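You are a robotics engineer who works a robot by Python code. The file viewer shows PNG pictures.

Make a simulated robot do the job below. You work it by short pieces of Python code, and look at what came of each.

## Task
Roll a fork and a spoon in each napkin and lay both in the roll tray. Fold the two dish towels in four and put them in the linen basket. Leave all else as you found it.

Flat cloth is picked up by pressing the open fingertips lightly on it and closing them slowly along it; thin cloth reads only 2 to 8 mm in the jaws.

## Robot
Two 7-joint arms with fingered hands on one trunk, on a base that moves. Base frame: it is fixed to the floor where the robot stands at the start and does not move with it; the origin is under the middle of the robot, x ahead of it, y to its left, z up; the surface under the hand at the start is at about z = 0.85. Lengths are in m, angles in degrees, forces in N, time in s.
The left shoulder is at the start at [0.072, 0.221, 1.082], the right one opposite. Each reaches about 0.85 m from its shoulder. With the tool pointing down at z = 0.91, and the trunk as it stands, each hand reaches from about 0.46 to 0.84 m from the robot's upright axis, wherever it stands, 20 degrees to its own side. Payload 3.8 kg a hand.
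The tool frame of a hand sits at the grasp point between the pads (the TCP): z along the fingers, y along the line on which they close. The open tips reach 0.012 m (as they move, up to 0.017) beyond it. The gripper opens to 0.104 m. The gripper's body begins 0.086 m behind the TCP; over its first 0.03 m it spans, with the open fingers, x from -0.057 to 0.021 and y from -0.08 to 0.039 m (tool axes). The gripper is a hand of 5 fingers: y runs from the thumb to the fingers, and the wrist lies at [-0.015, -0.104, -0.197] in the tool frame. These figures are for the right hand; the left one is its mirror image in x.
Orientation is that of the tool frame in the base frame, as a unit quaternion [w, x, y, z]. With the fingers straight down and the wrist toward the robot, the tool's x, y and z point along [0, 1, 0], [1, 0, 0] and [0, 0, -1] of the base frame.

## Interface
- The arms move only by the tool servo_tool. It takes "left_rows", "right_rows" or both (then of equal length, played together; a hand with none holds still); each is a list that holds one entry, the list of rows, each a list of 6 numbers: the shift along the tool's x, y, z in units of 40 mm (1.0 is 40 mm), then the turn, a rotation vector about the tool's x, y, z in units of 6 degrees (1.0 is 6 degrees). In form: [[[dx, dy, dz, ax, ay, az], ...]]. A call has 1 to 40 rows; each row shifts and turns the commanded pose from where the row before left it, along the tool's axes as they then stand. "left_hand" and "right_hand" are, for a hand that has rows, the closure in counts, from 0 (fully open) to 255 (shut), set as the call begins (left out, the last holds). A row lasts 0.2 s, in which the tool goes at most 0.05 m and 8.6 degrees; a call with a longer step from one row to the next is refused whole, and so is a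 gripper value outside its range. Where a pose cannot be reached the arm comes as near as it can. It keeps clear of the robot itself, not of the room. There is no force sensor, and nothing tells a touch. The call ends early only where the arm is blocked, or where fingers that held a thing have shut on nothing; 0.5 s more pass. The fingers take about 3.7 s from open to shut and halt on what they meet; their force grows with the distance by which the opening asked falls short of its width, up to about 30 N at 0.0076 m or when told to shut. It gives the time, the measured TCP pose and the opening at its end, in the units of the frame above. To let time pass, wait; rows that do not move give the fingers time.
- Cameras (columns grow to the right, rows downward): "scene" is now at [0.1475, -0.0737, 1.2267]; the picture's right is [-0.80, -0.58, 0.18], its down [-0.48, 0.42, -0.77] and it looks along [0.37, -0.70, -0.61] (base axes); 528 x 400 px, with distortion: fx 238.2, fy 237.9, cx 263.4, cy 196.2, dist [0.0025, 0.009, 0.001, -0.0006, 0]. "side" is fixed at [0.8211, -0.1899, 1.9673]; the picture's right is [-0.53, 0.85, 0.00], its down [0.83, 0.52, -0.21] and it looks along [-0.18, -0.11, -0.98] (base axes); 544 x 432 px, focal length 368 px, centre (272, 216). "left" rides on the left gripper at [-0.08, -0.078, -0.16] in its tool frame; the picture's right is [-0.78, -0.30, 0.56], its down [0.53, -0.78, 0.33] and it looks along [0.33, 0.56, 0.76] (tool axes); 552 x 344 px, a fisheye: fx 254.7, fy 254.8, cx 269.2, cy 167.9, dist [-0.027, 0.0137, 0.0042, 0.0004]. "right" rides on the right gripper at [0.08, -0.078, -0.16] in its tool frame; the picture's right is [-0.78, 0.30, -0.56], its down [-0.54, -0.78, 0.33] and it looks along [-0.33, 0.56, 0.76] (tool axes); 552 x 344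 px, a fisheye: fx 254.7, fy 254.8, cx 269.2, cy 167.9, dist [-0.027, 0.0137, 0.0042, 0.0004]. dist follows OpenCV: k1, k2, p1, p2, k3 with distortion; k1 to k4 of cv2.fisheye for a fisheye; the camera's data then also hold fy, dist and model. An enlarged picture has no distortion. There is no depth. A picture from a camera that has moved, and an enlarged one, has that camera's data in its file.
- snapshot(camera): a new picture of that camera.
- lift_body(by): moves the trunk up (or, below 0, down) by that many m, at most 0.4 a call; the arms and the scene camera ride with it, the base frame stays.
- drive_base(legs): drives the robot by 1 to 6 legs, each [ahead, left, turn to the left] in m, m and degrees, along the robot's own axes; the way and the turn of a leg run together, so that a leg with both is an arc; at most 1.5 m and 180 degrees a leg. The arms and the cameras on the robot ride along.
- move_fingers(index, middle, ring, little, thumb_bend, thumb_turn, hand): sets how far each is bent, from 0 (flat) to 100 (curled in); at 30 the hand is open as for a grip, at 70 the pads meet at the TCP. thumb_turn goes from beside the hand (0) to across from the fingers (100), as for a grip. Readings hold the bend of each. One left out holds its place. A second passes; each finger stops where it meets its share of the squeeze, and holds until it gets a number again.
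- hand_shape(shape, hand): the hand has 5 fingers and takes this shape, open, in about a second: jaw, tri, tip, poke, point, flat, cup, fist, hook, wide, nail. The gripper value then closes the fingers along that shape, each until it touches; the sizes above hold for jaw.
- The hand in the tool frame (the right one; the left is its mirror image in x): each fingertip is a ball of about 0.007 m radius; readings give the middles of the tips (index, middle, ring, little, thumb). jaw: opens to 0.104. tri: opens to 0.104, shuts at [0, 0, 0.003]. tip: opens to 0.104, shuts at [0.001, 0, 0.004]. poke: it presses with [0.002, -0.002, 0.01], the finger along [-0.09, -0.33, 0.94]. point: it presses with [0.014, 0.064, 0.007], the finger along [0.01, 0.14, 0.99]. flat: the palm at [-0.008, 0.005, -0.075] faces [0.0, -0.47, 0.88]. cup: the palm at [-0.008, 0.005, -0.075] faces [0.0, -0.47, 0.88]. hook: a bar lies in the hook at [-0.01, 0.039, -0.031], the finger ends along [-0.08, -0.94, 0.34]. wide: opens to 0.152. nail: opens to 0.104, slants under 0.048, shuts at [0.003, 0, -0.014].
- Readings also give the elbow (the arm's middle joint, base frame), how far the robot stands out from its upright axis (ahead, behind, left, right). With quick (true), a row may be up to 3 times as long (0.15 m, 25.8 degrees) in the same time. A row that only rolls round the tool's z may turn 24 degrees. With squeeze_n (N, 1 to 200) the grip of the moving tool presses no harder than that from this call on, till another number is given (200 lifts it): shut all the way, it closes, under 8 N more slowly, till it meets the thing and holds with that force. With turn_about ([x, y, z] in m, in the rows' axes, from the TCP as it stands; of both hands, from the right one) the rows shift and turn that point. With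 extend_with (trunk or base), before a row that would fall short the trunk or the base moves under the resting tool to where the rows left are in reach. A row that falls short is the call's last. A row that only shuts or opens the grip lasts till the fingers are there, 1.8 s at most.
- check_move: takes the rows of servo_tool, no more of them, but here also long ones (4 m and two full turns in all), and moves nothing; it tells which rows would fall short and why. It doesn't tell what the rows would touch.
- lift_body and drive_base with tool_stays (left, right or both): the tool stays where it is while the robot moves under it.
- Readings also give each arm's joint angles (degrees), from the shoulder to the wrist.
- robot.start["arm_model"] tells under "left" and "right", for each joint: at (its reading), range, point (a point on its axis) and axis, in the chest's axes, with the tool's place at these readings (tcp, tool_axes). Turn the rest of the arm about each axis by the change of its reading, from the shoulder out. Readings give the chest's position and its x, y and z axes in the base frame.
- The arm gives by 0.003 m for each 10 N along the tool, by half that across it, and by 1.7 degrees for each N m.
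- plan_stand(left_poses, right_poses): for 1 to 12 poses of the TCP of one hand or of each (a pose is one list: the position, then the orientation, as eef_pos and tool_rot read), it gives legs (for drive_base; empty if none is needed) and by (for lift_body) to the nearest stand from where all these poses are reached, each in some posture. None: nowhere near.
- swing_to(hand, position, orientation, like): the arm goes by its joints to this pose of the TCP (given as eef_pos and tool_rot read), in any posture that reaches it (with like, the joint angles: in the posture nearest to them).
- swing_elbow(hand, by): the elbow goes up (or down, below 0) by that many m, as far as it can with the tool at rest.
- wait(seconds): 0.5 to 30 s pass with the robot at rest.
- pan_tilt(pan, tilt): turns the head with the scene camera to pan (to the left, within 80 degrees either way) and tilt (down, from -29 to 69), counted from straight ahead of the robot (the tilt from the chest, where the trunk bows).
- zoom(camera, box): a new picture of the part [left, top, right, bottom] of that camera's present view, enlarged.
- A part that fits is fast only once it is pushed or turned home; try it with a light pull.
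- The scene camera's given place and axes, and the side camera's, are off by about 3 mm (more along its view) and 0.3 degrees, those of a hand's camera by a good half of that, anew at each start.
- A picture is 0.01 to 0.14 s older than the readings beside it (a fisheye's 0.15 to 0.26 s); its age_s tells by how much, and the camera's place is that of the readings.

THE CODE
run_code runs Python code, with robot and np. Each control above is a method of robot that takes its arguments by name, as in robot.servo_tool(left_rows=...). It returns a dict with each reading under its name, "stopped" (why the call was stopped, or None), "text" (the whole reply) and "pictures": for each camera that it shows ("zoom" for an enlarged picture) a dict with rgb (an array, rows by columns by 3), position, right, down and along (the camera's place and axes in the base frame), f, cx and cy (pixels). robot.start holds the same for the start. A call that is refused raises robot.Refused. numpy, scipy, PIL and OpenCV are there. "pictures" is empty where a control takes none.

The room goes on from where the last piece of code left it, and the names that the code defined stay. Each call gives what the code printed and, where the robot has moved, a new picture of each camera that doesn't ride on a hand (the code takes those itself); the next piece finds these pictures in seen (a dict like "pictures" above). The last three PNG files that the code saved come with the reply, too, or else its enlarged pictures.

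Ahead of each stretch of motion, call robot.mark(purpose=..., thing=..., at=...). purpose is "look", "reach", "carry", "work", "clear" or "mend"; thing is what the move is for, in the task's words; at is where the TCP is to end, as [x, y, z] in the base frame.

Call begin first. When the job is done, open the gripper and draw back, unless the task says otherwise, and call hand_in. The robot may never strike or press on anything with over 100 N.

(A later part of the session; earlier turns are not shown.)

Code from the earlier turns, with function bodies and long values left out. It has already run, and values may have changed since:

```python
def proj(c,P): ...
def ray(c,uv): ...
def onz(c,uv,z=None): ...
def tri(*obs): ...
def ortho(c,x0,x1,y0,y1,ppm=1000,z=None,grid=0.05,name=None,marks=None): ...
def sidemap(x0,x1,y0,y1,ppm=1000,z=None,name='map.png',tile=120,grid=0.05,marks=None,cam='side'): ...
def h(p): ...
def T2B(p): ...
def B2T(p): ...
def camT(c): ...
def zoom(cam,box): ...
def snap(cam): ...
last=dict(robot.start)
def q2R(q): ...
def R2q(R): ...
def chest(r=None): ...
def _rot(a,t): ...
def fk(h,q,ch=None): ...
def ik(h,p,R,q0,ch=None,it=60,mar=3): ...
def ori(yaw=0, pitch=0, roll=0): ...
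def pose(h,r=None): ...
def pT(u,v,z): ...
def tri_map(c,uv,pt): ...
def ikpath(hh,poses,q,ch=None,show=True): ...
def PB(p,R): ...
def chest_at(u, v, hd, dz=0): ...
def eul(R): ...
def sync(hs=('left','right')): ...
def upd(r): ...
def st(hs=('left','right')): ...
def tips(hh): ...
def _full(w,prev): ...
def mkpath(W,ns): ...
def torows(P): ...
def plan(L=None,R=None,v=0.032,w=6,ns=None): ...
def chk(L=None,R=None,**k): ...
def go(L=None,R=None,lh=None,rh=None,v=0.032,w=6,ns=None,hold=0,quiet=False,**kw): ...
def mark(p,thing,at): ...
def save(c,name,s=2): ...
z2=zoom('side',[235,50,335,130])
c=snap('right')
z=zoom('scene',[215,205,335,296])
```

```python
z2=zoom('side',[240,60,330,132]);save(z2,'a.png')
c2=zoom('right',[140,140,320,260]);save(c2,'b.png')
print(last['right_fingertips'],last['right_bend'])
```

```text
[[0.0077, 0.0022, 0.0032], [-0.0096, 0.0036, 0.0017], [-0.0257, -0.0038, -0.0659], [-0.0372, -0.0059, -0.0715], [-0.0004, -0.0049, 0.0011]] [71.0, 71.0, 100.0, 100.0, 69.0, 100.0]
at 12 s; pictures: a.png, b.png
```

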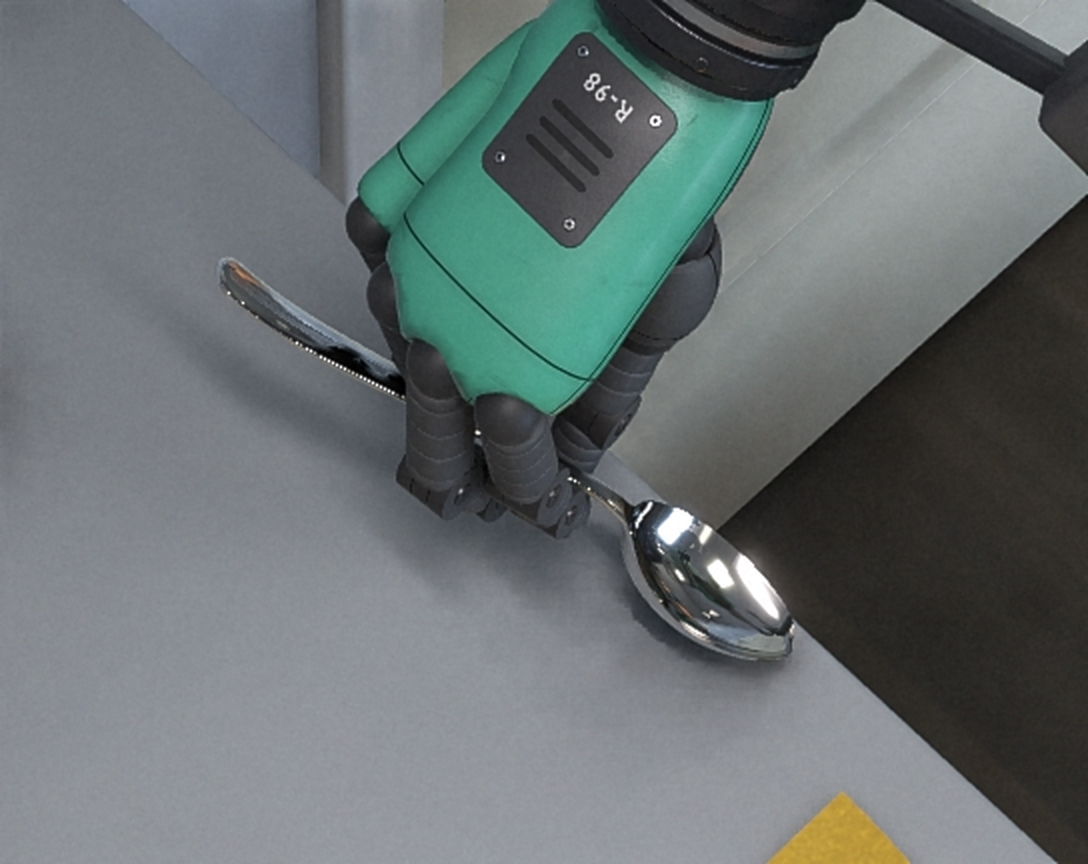

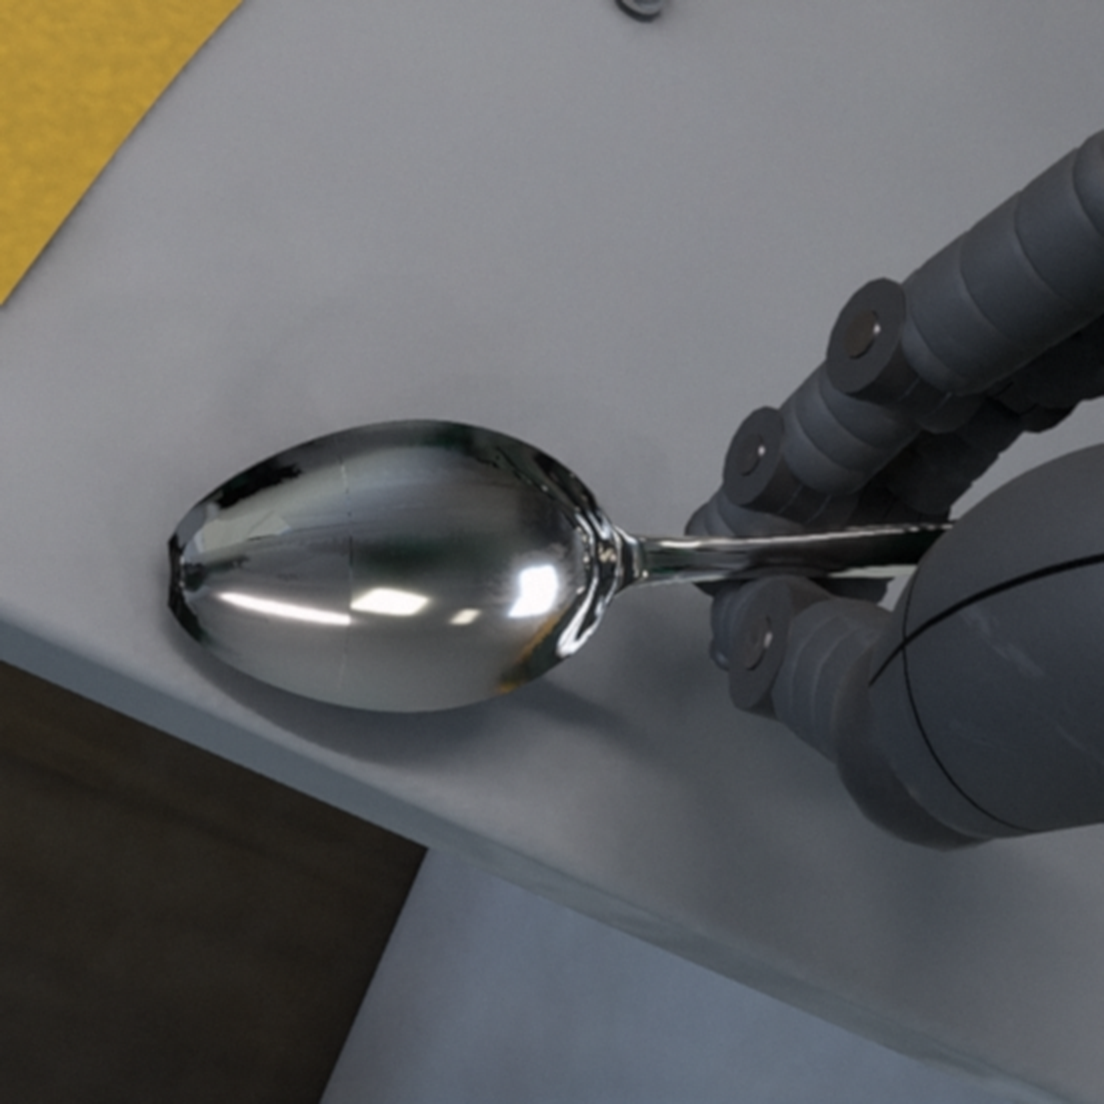

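```python
tp=tri((z,h((463,601))),(z2,h((791,650))),(c2,h((170,575))));nk=tri((z,h((528,385))),(z2,h((628,513))),(c2,h((625,560))))
print(tp,nk,tri((z,h((463,601))),(z2,h((791,650)))),tri((z,h((528,385))),(z2,h((628,513)))))
d=nk[0]-tp[0];print(np.linalg.norm(d),np.degrees(np.arcsin(d[2]/np.linalg.norm(d))))
e=[(abs(np.linalg.norm(onz(z2,h((226,262)),zz_)-tp[0])-0.188),zz_) for zz_ in np.arange(0.88,0.99,0.001)];zz_=min(e)[1];print('end',onz(z2,h((226,262)),zz_))
print(tips('right').round(4))
```

```text
(array([ 0.36152283, -0.32693637,  0.86555882]), array([0.0065, 0.0024, 0.006 ])) (array([ 0.38167405, -0.37138642,  0.90176604]), array([0.0032, 0.003 , 0.0059])) (array([ 0.36033258, -0.33206656,  0.85993002]), array([0.0028, 0.0028])) (array([ 0.38220912, -0.37478556,  0.90171061]), array([0.0005, 0.0005]))
0.0607687505825488 36.57108988024856
end [ 0.43115186 -0.47372801  0.96      ]
[[ 0.3915 -0.3844  0.8931]
 [ 0.3925 -0.4017  0.8946]
 [ 0.3845 -0.4175  0.9622]
 [ 0.3821 -0.4289  0.9678]
 [ 0.3842 -0.3923  0.8952]]
at 12 s; pictures: none, as the robot has not moved
```

```python
mark('mend','spoon',[0.43,-0.41,0.865])
go(R=[[0.415,-0.405,0.882,6],[0.43,-0.41,0.865,12]],v=0.008)
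z=zoom('scene',[215,195,335,286]);save(z,'c.png')
go(R=[[]],rh=190,ns=[3])
z=zoom('scene',[215,195,335,286]);save(z,'b.png')
z2=zoom('side',[230,65,320,137]);save(z2,'a.png')
```

```text
right t=13.9 [ 0.4297 -0.4098  0.8661] [12.1  0.1 -0.1] d [-0.3  0.2  1.1] open 0.0 tri q [ 25 121 -67 120  66  -3  37] elb [ 0.12 -0.47  1.32]
right t=15.4 [ 0.4296 -0.4097  0.8662] [12.1  0.1 -0.1] d [-0.4  0.3  1.2] open 0.0256 tri q [ 25 121 -67 120  66  -3  37] elb [ 0.12 -0.47  1.32]
at 15 s; pictures: scene, side, c.png, b.png, a.png
```

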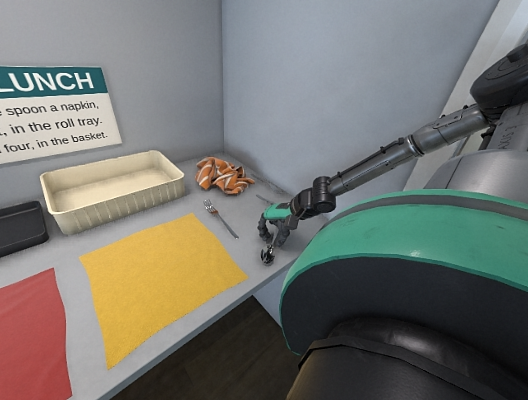

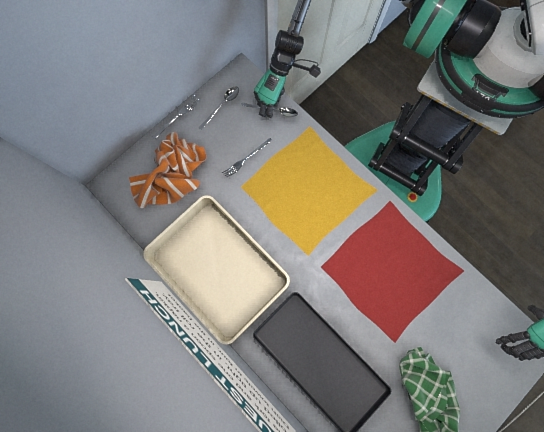

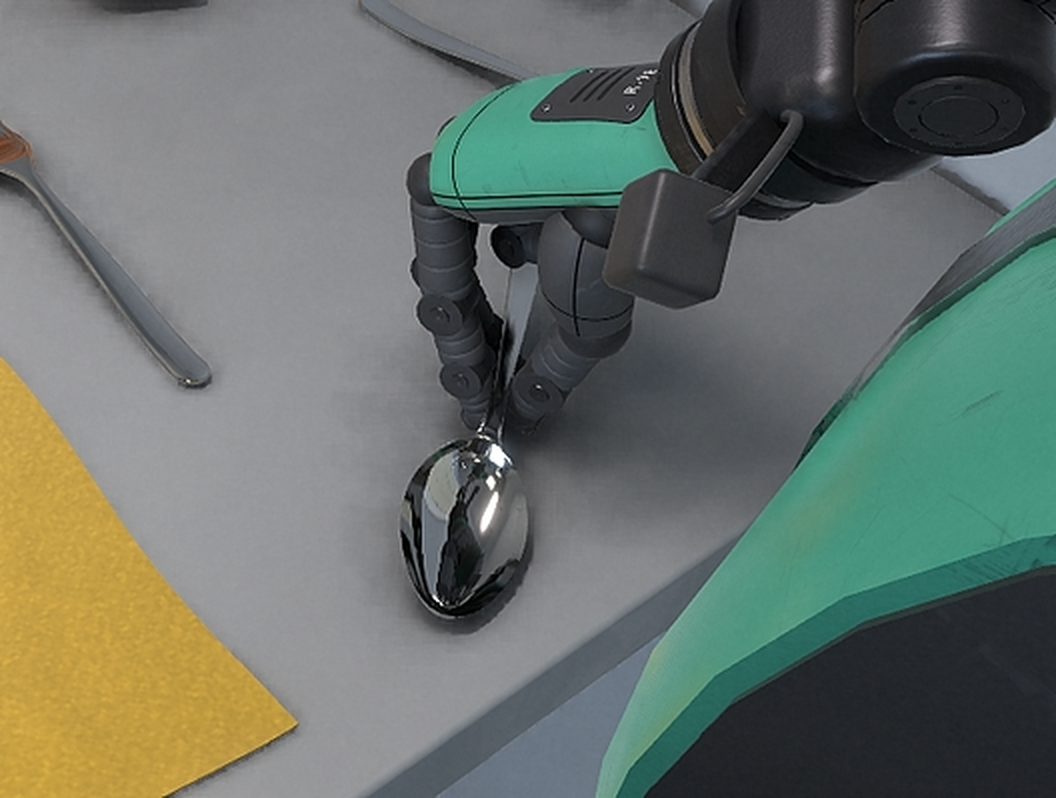

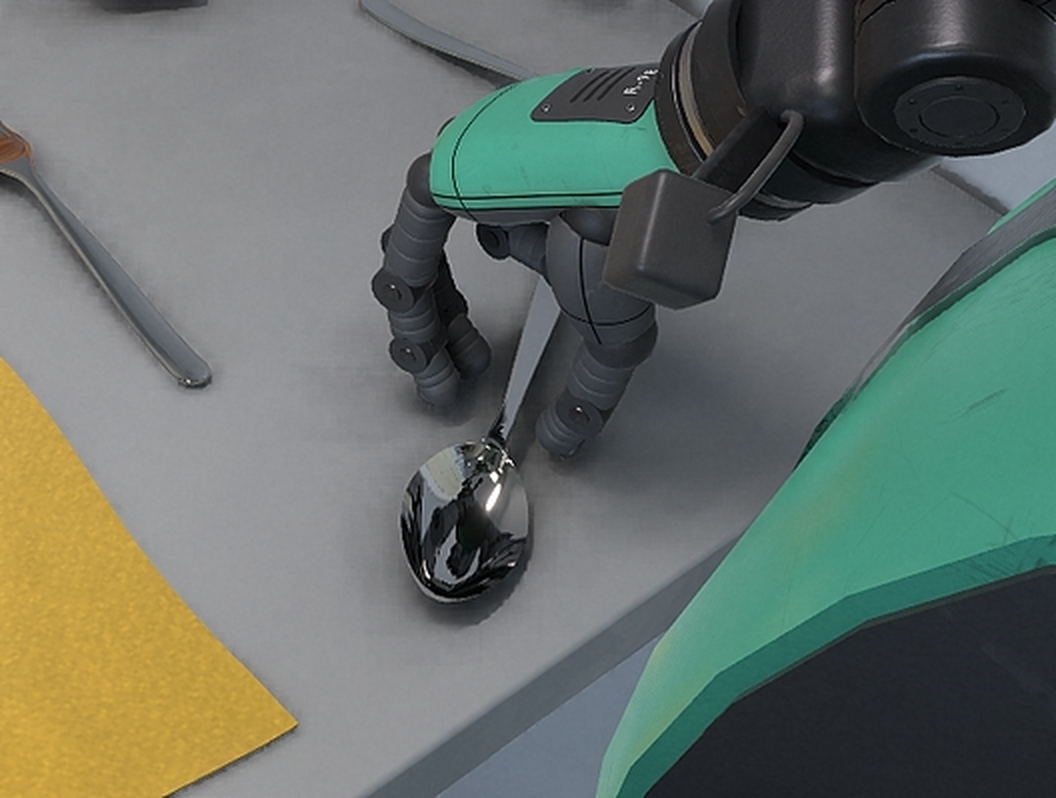

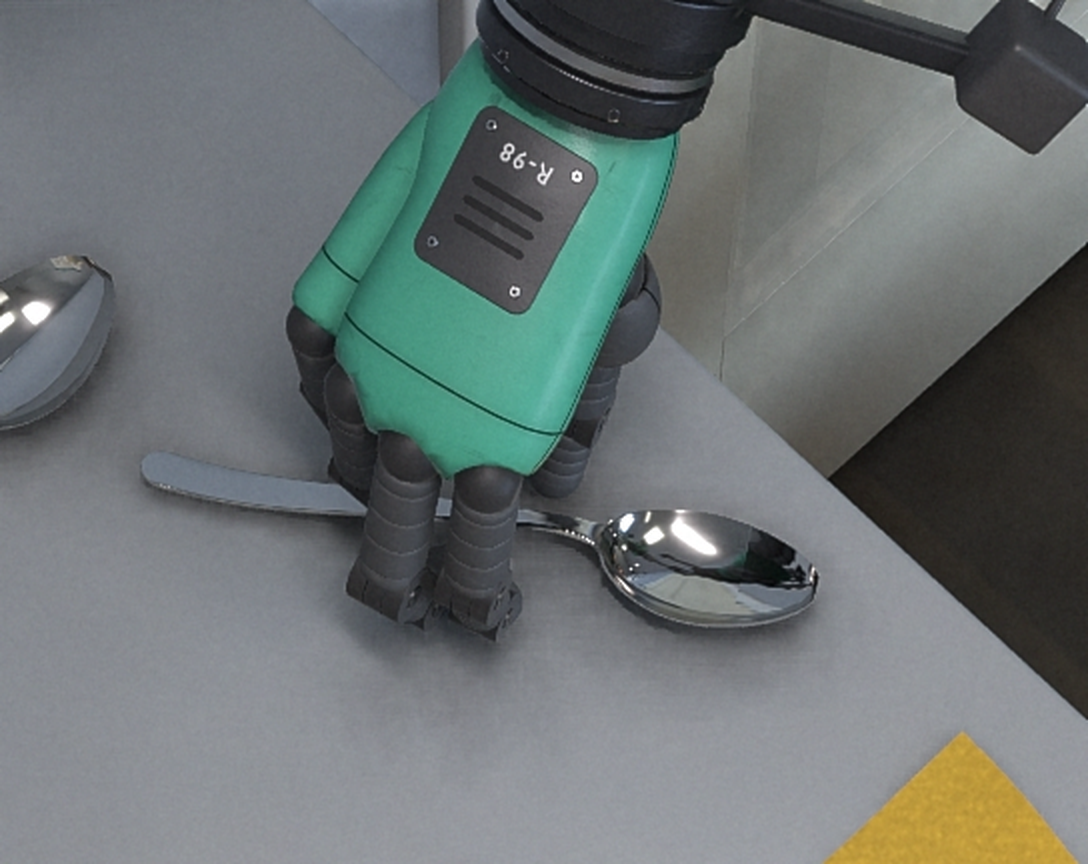

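```python
c2=zoom('right',[150,130,330,250]);save(c2,'b.png')
tp=tri((z,h((447,602))),(z2,h((818,583))));nk=tri((z,h((494,441))),(z2,h((598,534))))
print(tp,nk,onz(z2,h((142,468)),0.859))
print('thumb',tri((z,h((560,432))),(z2,h((556,472)))))
print(tips('right').round(4))
print(proj(z,tips('right')[[0,1,4]])*2)
print('napkin',tri((z,h((298,725))),(z2,h((962,731)))))
for px in [(505,415),(515,390),(525,360),(540,320)]:
    # intersect scene ray with the side camera's plane of the handle line
    best=min([(abs(np.interp(proj(z2,onz(z,h(px),zq))[0][0]*2,[142,250,360,440,520,598],[468,491,499,508,518,534])-proj(z2,onz(z,h(px),zq))[0][1]*2),zq) for zq in np.arange(0.85,0.89,0.0005)])
    print(px,best,onz(z,h(px),best[1]).round(4))
print(proj(c2,tips('right')[[0,1,4]])*2,proj(c2,[tp[0],nk[0]])*2)
```

```text
(array([ 0.38125677, -0.34641951,  0.86772901]), array([0.0004, 0.0004])) (array([ 0.41582393, -0.39629825,  0.87326332]), array([0.0004, 0.0004])) [ 0.48603833 -0.50268726  0.859     ]
thumb (array([ 0.40916765, -0.41919117,  0.86845148]), array([0.0005, 0.0005]))
[[ 0.4475 -0.3975  0.8621]
 [ 0.4518 -0.4138  0.8619]
 [ 0.428  -0.4355  0.9212]
 [ 0.4294 -0.4469  0.9284]
 [ 0.4094 -0.4137  0.8625]]
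[[425.07360171 406.41003948]
 [453.73957855 377.55243694]
 [543.1303907  452.73415867]]
napkin (array([ 0.38026568, -0.29154147,  0.85805032]), array([0.0005, 0.0005]))
(505, 415) (np.float64(0.23569194096205592), np.float64(0.8714999999999976)) [ 0.4231 -0.4085  0.8715]
(515, 390) (np.float64(0.19488224530903153), np.float64(0.8699999999999978)) [ 0.4303 -0.4198  0.87  ]
(525, 360) (np.float64(0.4597790941411972), np.float64(0.8684999999999979)) [ 0.4393 -0.4332  0.8685]
(540, 320) (np.float64(0.03802655194795079), np.float64(0.8639999999999984)) [ 0.4535 -0.4543  0.864 ]
[[705.81584125 526.99351373]
 [795.99278168 580.54281681]
 [657.46049775 814.06273391]] [[ 95.49088908 628.10813872]
 [627.43423787 674.48397841]]
at 15 s; pictures: b.png
```

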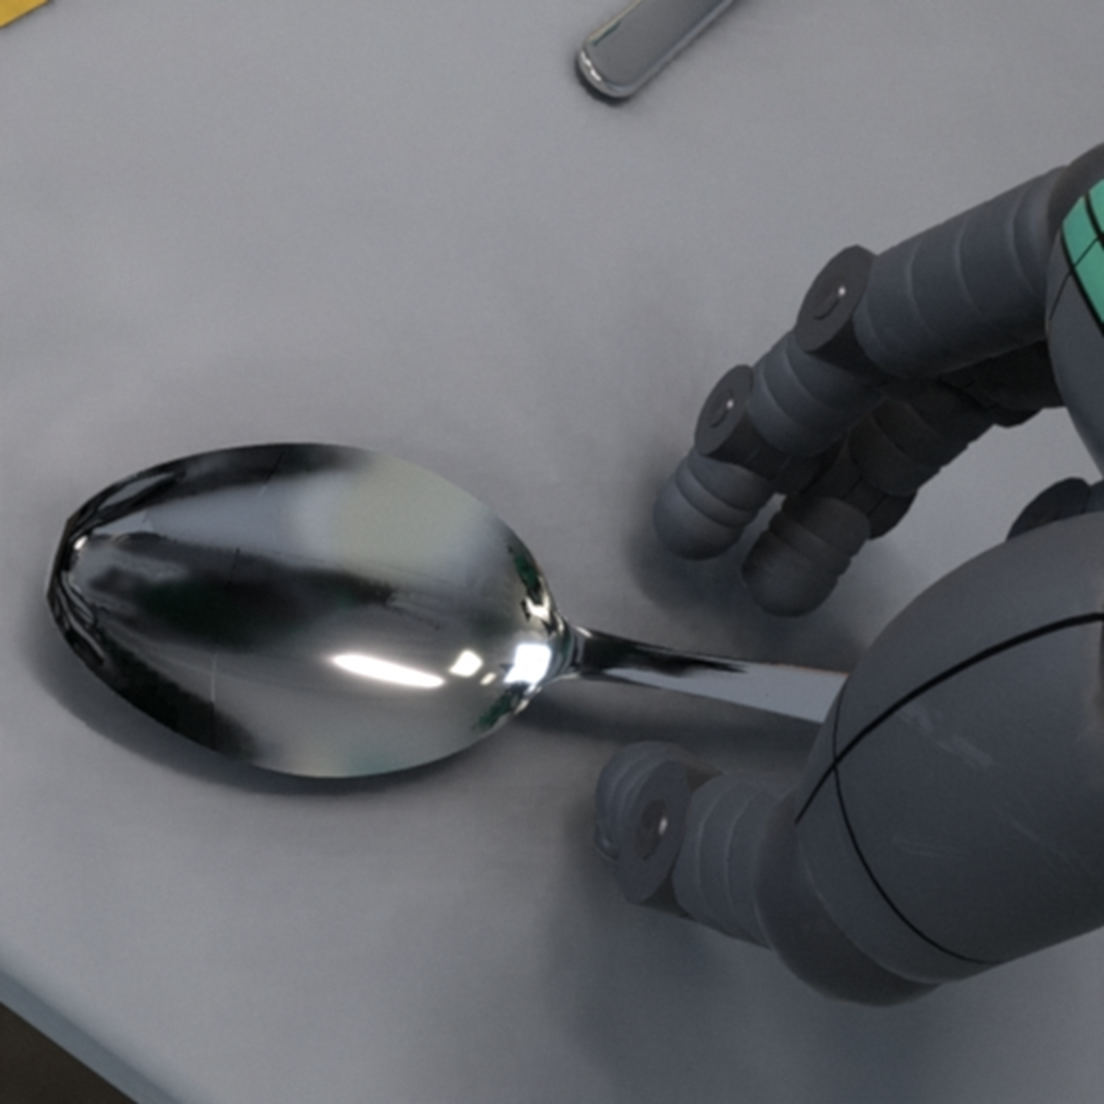

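```python
mark('mend','spoon',[0.4235,-0.4025,0.868])
go(R=[[0.424,-0.403,0.8675,33.4]],w=5)
go(R=[[]],rh=246,ns=[6],squeeze_n=5)
print(last['right_fingertips'],last['right_bend'])
c2=zoom('right',[150,130,330,250]);save(c2,'b.png',1.5)
z=zoom('scene',[215,195,335,286]);save(z,'c.png')
```

```text
right t=17.0 [ 0.423  -0.4028  0.8688] [33.5  0.1 -0.2] d [-1.   0.2  1.3] open 0.0256 tri q [ -7 131 -52 114  55  25  43] elb [ 0.2  -0.42  1.36]
right t=19.3 [ 0.423  -0.403   0.8685] [33.5  0.1 -0.1] d [-1. -0.  1.] open 0.0027 tri q [ -7 131 -52 114  55  25  43] elb [ 0.2  -0.42  1.36]
[[0.0083, 0.0091, 0.0047], [-0.0093, 0.0083, 0.0042], [-0.0253, -0.0063, -0.0618], [-0.0353, -0.0073, -0.0663], [-0.0005, -0.0097, 0.0026]] [68.0, 69.0, 99.0, 100.0, 69.0, 100.0]
at 19 s; pictures: scene, side, b.png, c.png
```

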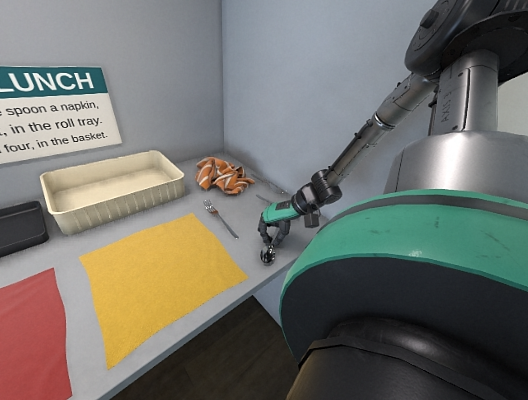

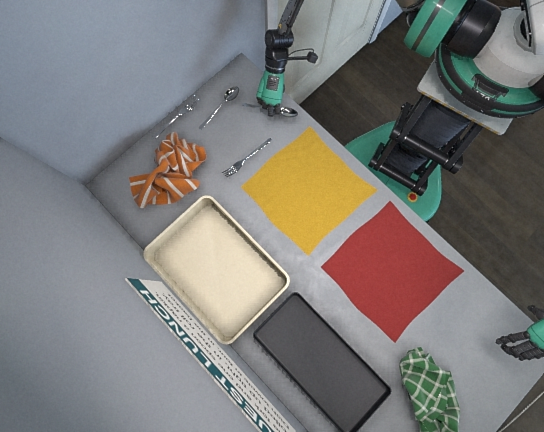

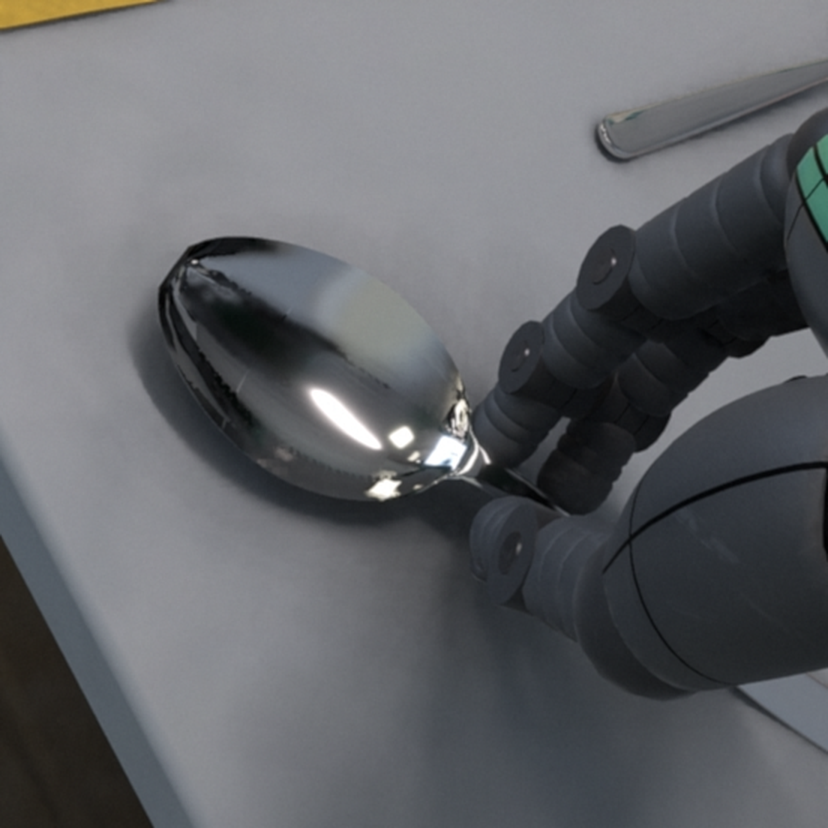

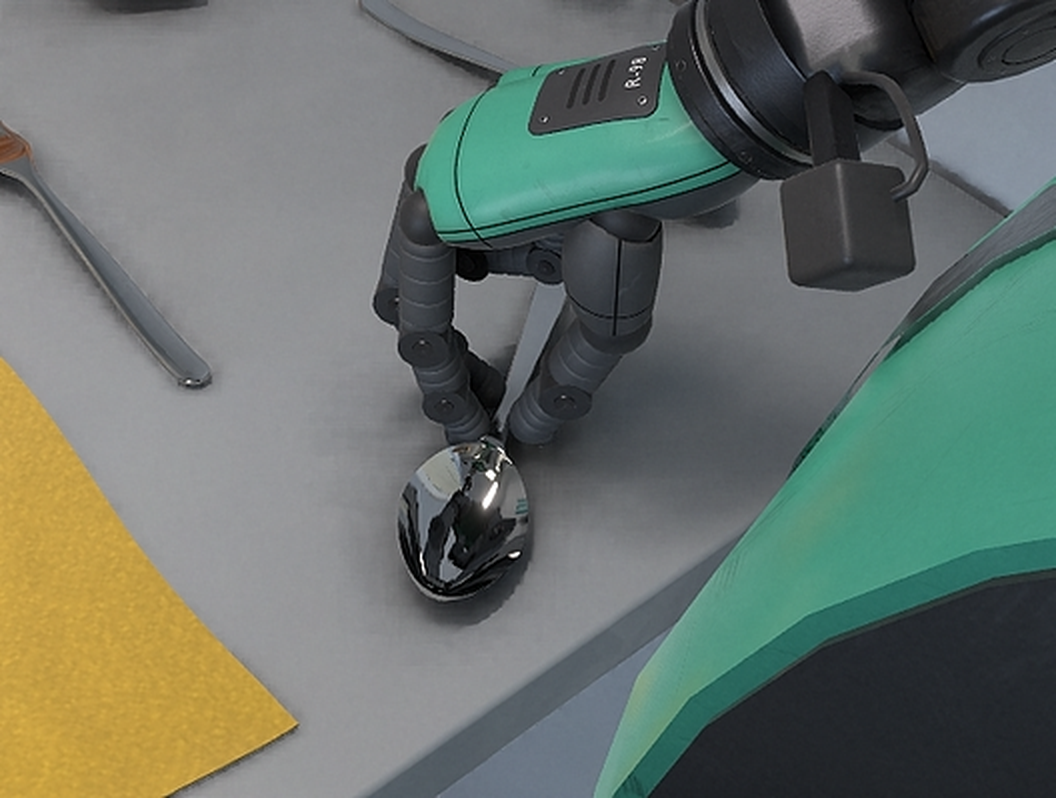

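```python
mark('carry','spoon',[0.468,-0.145,0.87])
go(R=[[0.428,-0.398,0.895,30]],v=0.008)
print(last['right_fingertips'],last['right_bend'])
c2=zoom('right',[150,130,330,250]);save(c2,'b.png',1.5)
z=zoom('scene',[215,195,335,286]);save(z,'c.png',1.5)
```

```text
right t=20.5 [ 0.4276 -0.3974  0.8962] [30.1  0.1 -0.2] d [-0.4  0.6  1.2] open 0.0057 tri q [ -4 136 -52 117  57  24  46] elb [ 0.19 -0.41  1.38]
[[0.0083, 0.0091, 0.0047], [-0.0083, 0.0092, 0.0043], [-0.0254, -0.0065, -0.0563], [-0.0362, -0.0085, -0.0624], [0.0, -0.0092, 0.002]] [69.0, 69.0, 96.0, 96.0, 68.0, 100.0]
at 21 s; pictures: scene, side, b.png, c.png
```

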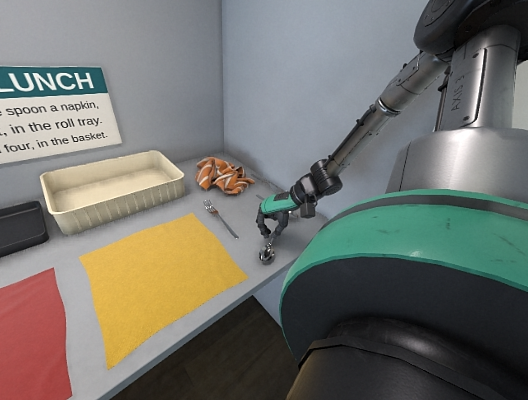

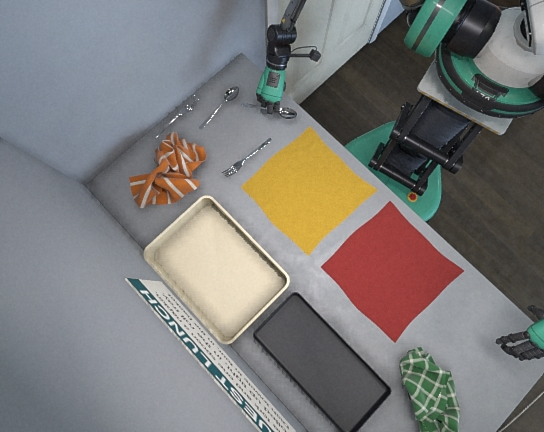

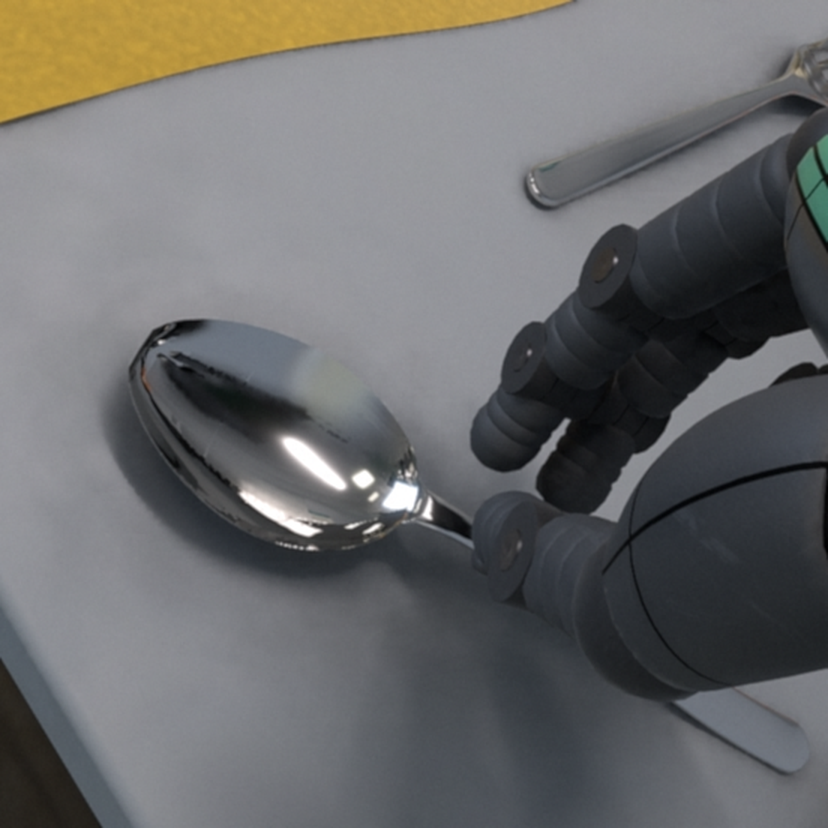

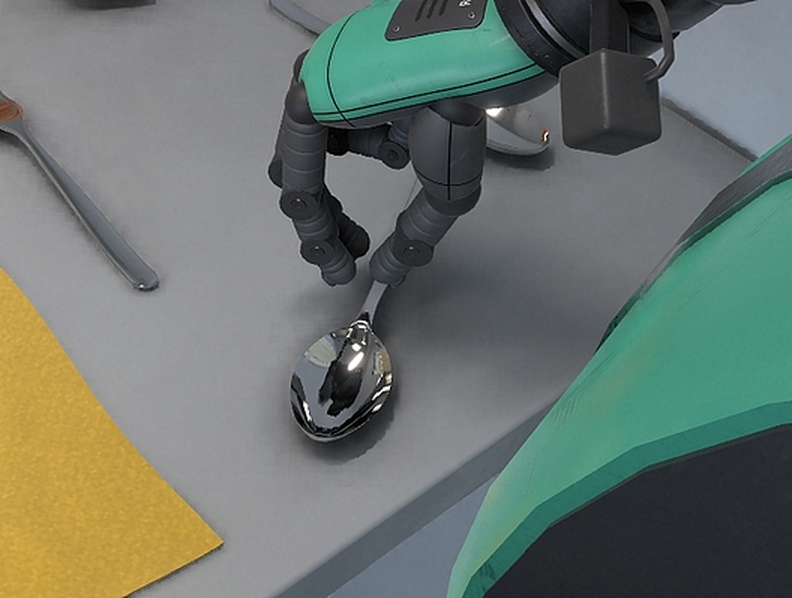

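```python
mark('mend','spoon',[0.426,-0.406,0.868])
go(R=[[0.426,-0.406,0.885,33.4],[0.426,-0.406,0.867,33.4]],v=0.008,rh=205)
go(R=[[]],rh=252,ns=[6],squeeze_n=6)
print(last['right_fingertips'],last['right_bend'])
c2=zoom('right',[150,130,330,250]);save(c2,'b.png',1.5)
z=zoom('scene',[215,195,335,286]);save(z,'c.png',1.5)
```

```text
right t=21.8 [ 0.4255 -0.406   0.8681] [33.4  0.1 -0.2] d [-0.5 -0.   1.1] open 0.0227 tri q [ -7 130 -52 113  54  25  44] elb [ 0.2  -0.43  1.35]
right t=24.3 [ 0.4253 -0.406   0.869 ] [33.4  0.1 -0.3] d [-0.7  0.   2. ] open 0.0 tri q [ -7 130 -52 113  54  25  44] elb [ 0.2  -0.43  1.35]
[[0.008, 0.0063, 0.004], [-0.0086, 0.005, 0.0049], [-0.0254, -0.0056, -0.0638], [-0.0358, -0.0069, -0.0703], [0.0, -0.0111, 0.0026]] [70.0, 70.0, 100.0, 100.0, 68.0, 100.0]
at 24 s; pictures: scene, side, b.png, c.png
```

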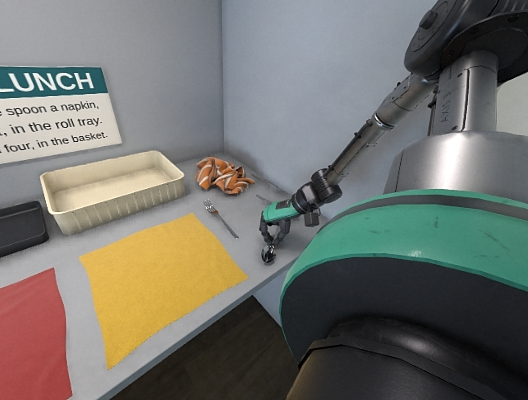

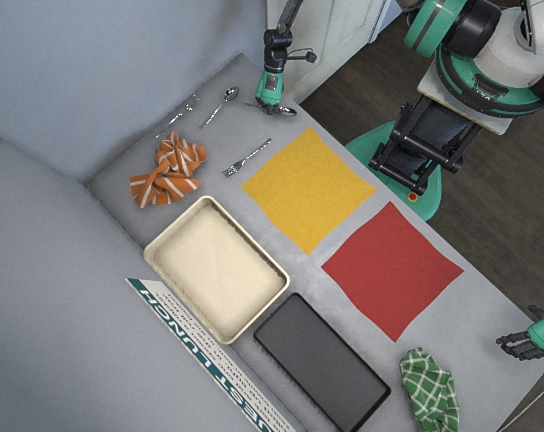

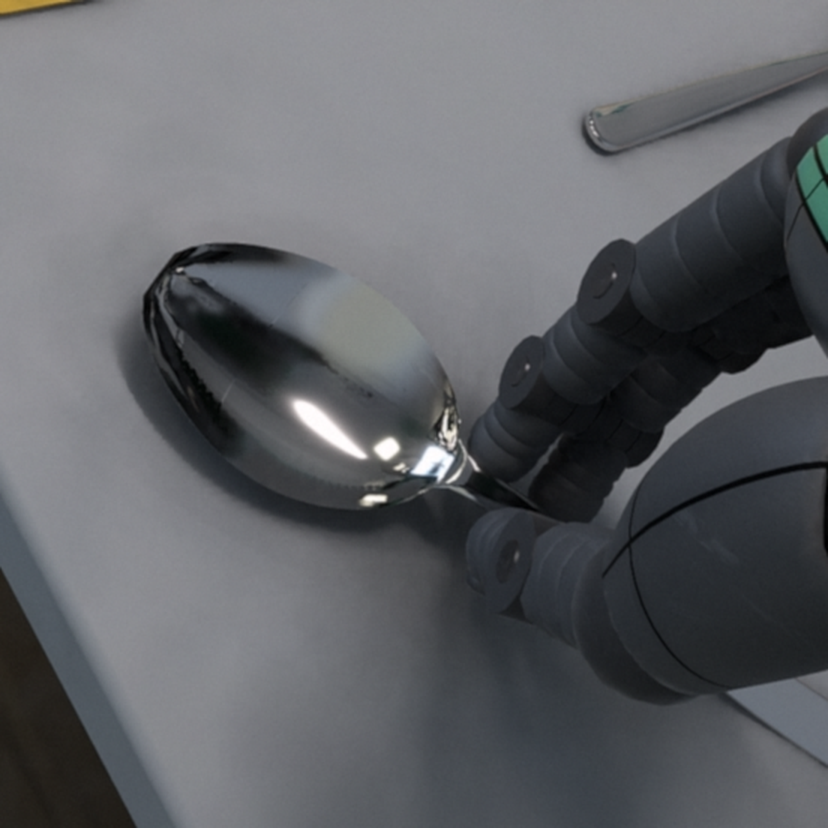

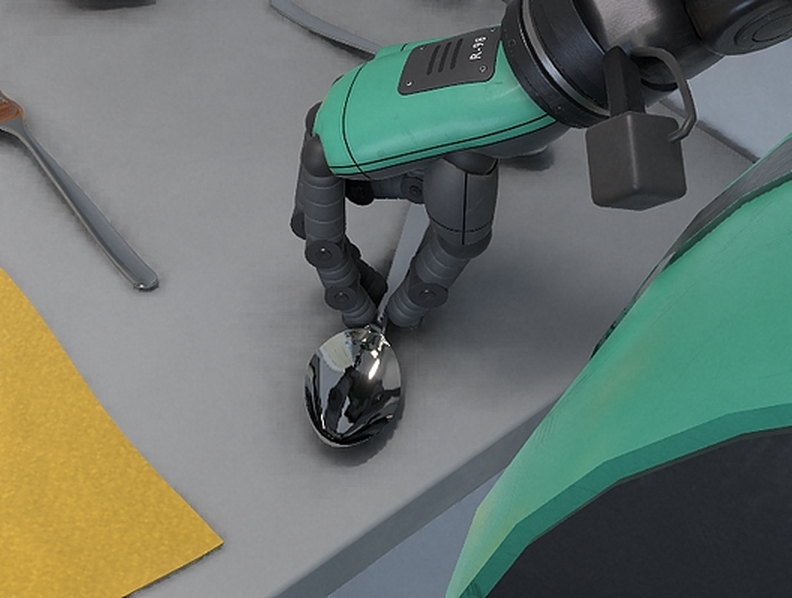

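```python
mark('carry','spoon',[0.468,-0.145,0.87])
go(R=[[None,None,0.893]],v=0.007)
print(last['right_fingertips'],last['right_bend'])
c2=zoom('right',[150,130,330,250]);save(c2,'b.png',1.5)
z=zoom('scene',[215,195,335,286]);save(z,'c.png',1.5)
```

```text
right t=25.6 [ 0.4251 -0.4058  0.894 ] [33.4  0.1 -0.2] d [-0.9  0.2  1. ] open 0.0 tri q [ -6 135 -53 115  53  28  47] elb [ 0.19 -0.41  1.38]
[[0.0077, 0.0032, 0.0027], [-0.0094, 0.0019, 0.0029], [-0.0248, -0.004, -0.0653], [-0.0369, -0.0055, -0.071], [-0.0001, -0.0055, 0.0021]] [71.0, 71.0, 100.0, 100.0, 69.0, 100.0]
at 26 s; pictures: scene, side, b.png, c.png
```

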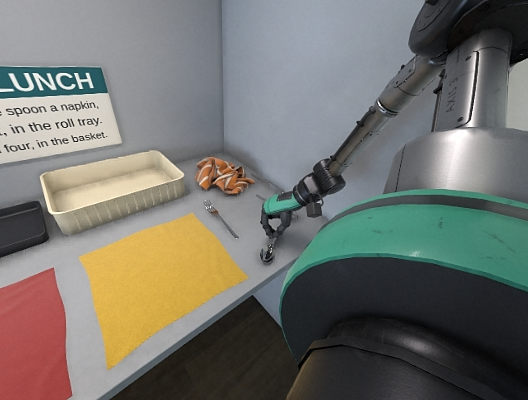

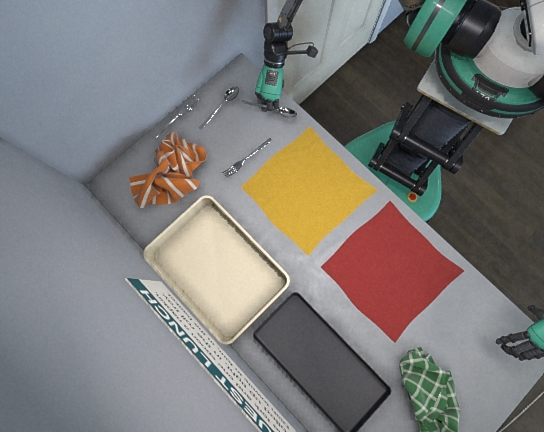

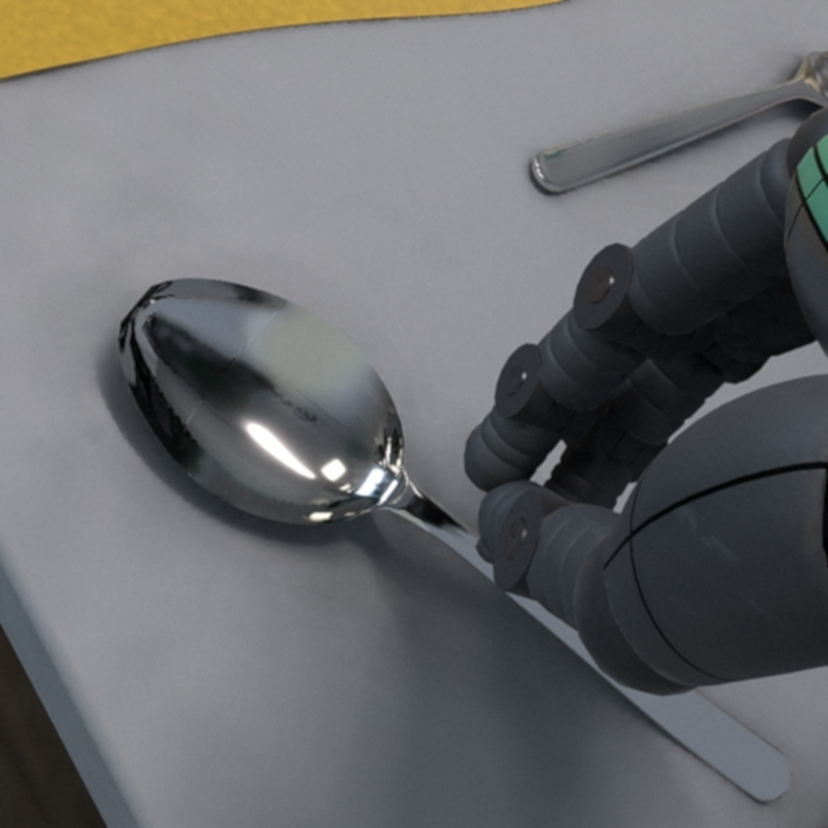

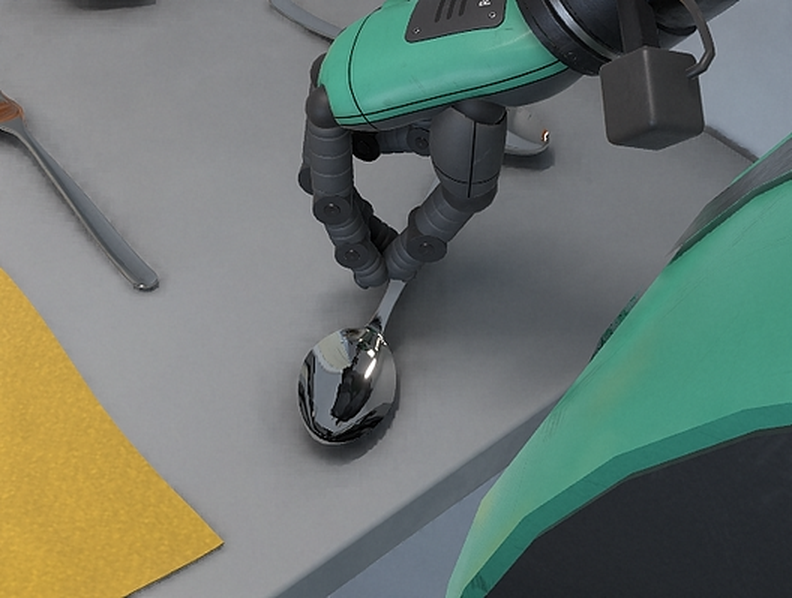

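```python
mark('mend','spoon',[0.426,-0.406,0.86])
r=upd(robot.hand_shape(shape='nail',hand='right'));print(last['right_fingertips'],last['right_bend'])
go(R=[[None,None,0.885]],rh=212,ns=[12],squeeze_n=30)
print(last['right_fingertips'],last['right_bend'])
c2=zoom('right',[150,130,330,250]);save(c2,'b.png',1.5)
z=zoom('scene',[225,205,315,273]);save(z,'c.png',2)
z2=zoom('side',[230,65,320,137]);save(z2,'a.png')
```

```text
[[0.0006, 0.0558, 0.0032], [-0.009, -0.0045, -0.0457], [-0.0246, -0.0064, -0.0555], [-0.0358, -0.0078, -0.0625], [-0.0003, -0.0575, 0.0019]] [32.0, 92.0, 96.0, 97.0, 32.0, 97.0]
right t=30.9 [ 0.4259 -0.4058  0.8867] [33.4  0.1 -0.2] d [-0.1  0.2  1.7] open 0.0181 nail q [ -6 134 -53 114  53  27  46] elb [ 0.19 -0.41  1.37]
[[0.003, 0.0155, -0.0137], [-0.0089, -0.0041, -0.047], [-0.0252, -0.0065, -0.0552], [-0.0372, -0.0079, -0.0605], [0.0034, -0.0172, -0.015]] [72.0, 93.0, 95.0, 96.0, 50.0, 100.0]
at 31 s; pictures: scene, side, b.png, c.png, a.png
```

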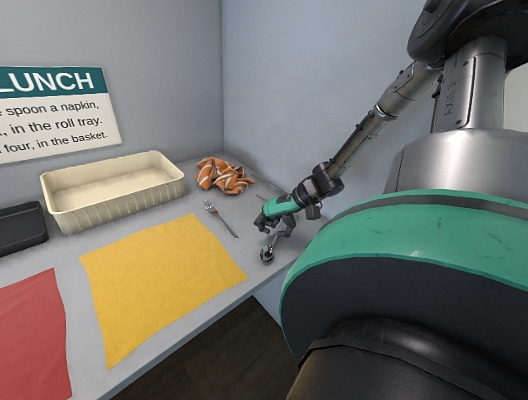

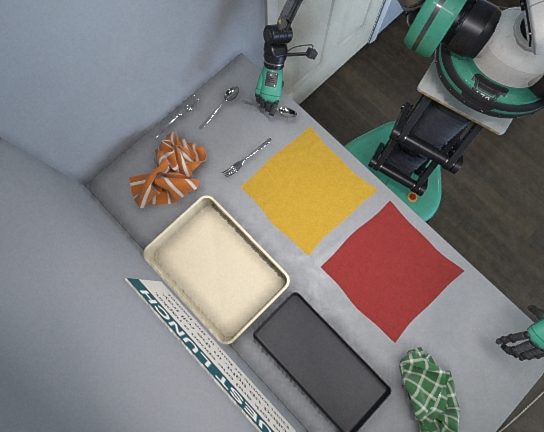

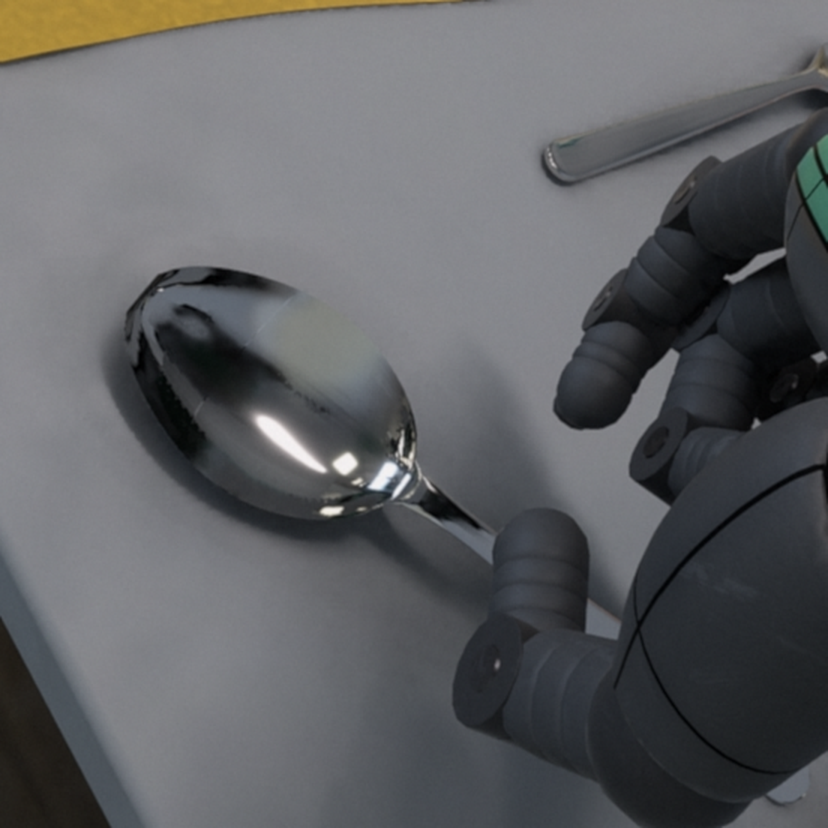

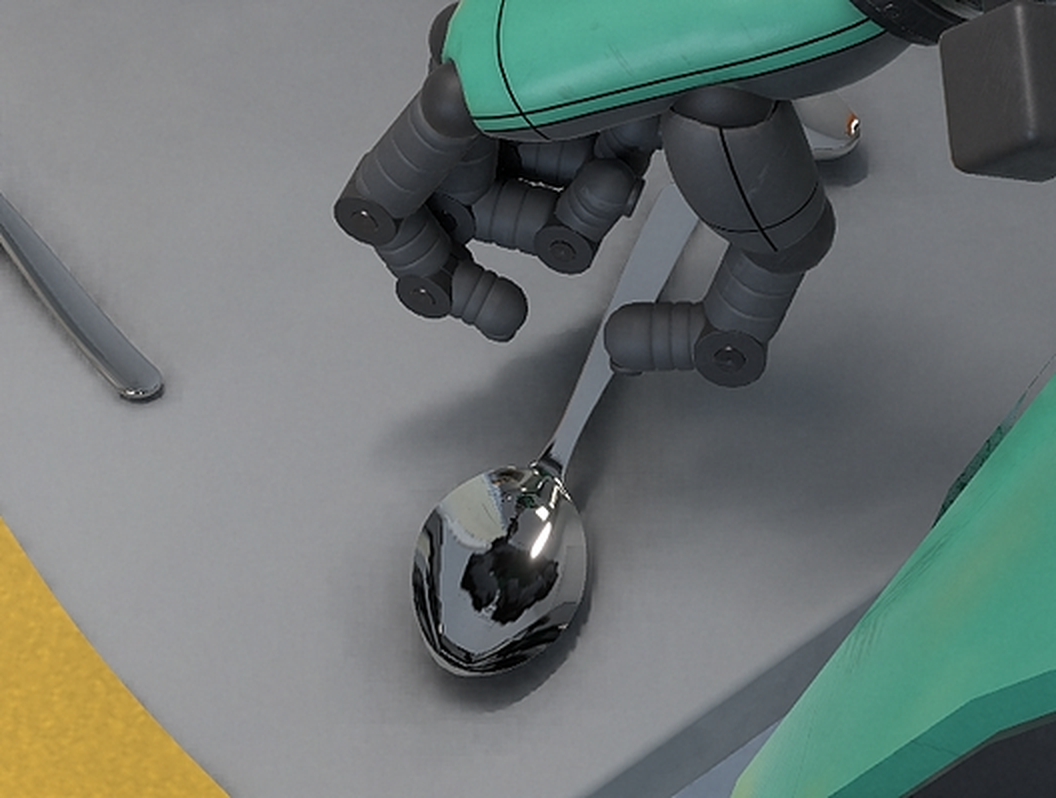

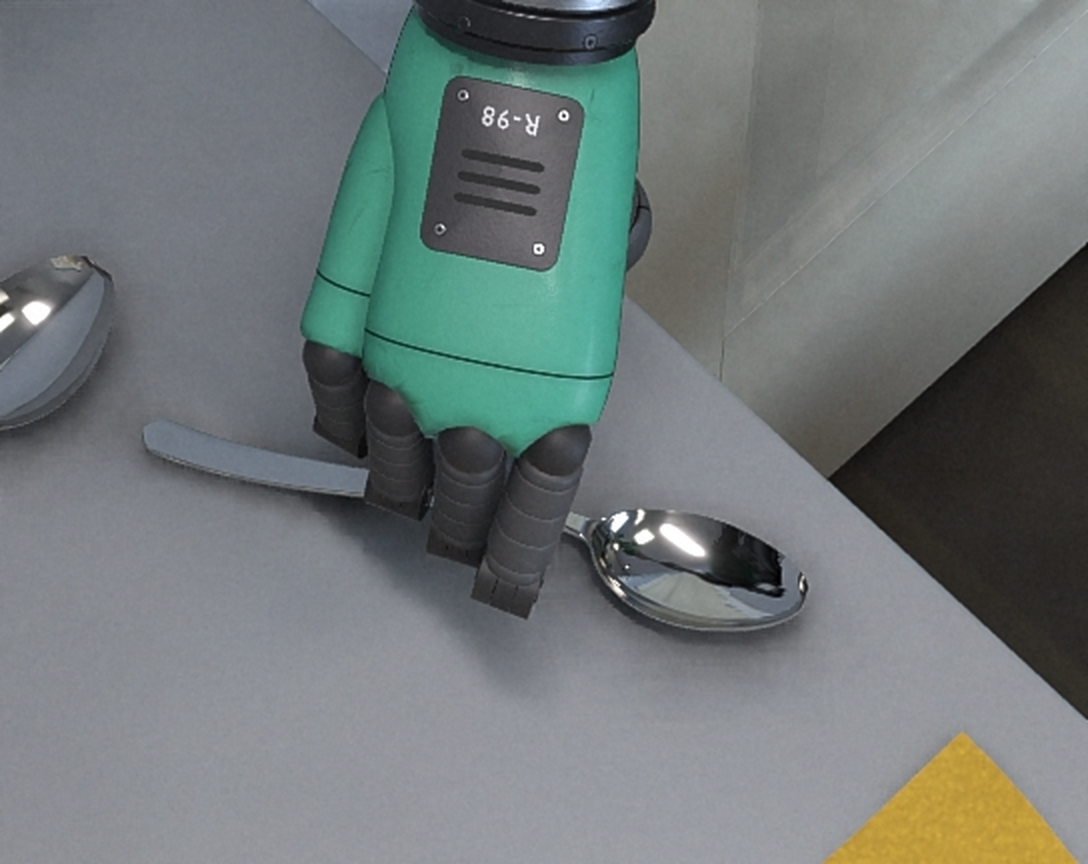

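```python
OFF=np.array([0,0.0055,-0.006])
tip=onz(z2,h((807,588)),0.868);nk=onz(z2,h((590,532)),0.873);en=onz(z2,h((144,434)),0.859)
print(tip,nk,en)
d=(tip-en)[:2];yaw=np.degrees(np.arctan2(-d[0],d[1]));d/=np.linalg.norm(d)
g=nk[:2]+d*0.027+OFF[:2];print(yaw,g)
mark('mend','spoon',[g[0],g[1],0.864])
r=upd(robot.hand_shape(shape='tri',hand='right'))
go(R=[[g[0],g[1],0.886,yaw],[g[0],g[1],0.8635,yaw]],rh=115,ns=[5,4])
c2=zoom('right',[150,110,350,280]);save(c2,'a.png',1.3)
z=zoom('scene',[225,205,315,273]);save(z,'c.png',1.5)
```

```text
[ 0.38472945 -0.34694265  0.868     ] [ 0.41704496 -0.39791087  0.873     ] [ 0.47862529 -0.50972826  0.859     ]
29.976639882008616 [ 0.40355449 -0.36902268]
right t=34.0 [ 0.4029 -0.3688  0.8641] [30.1  0.2 -0.1] d [-0.6  0.3  0.6] open 0.0571 tri q [  5 128 -57 123  61  13  34] elb [ 0.16 -0.44  1.35]
at 34 s; pictures: scene, side, a.png, c.png
```

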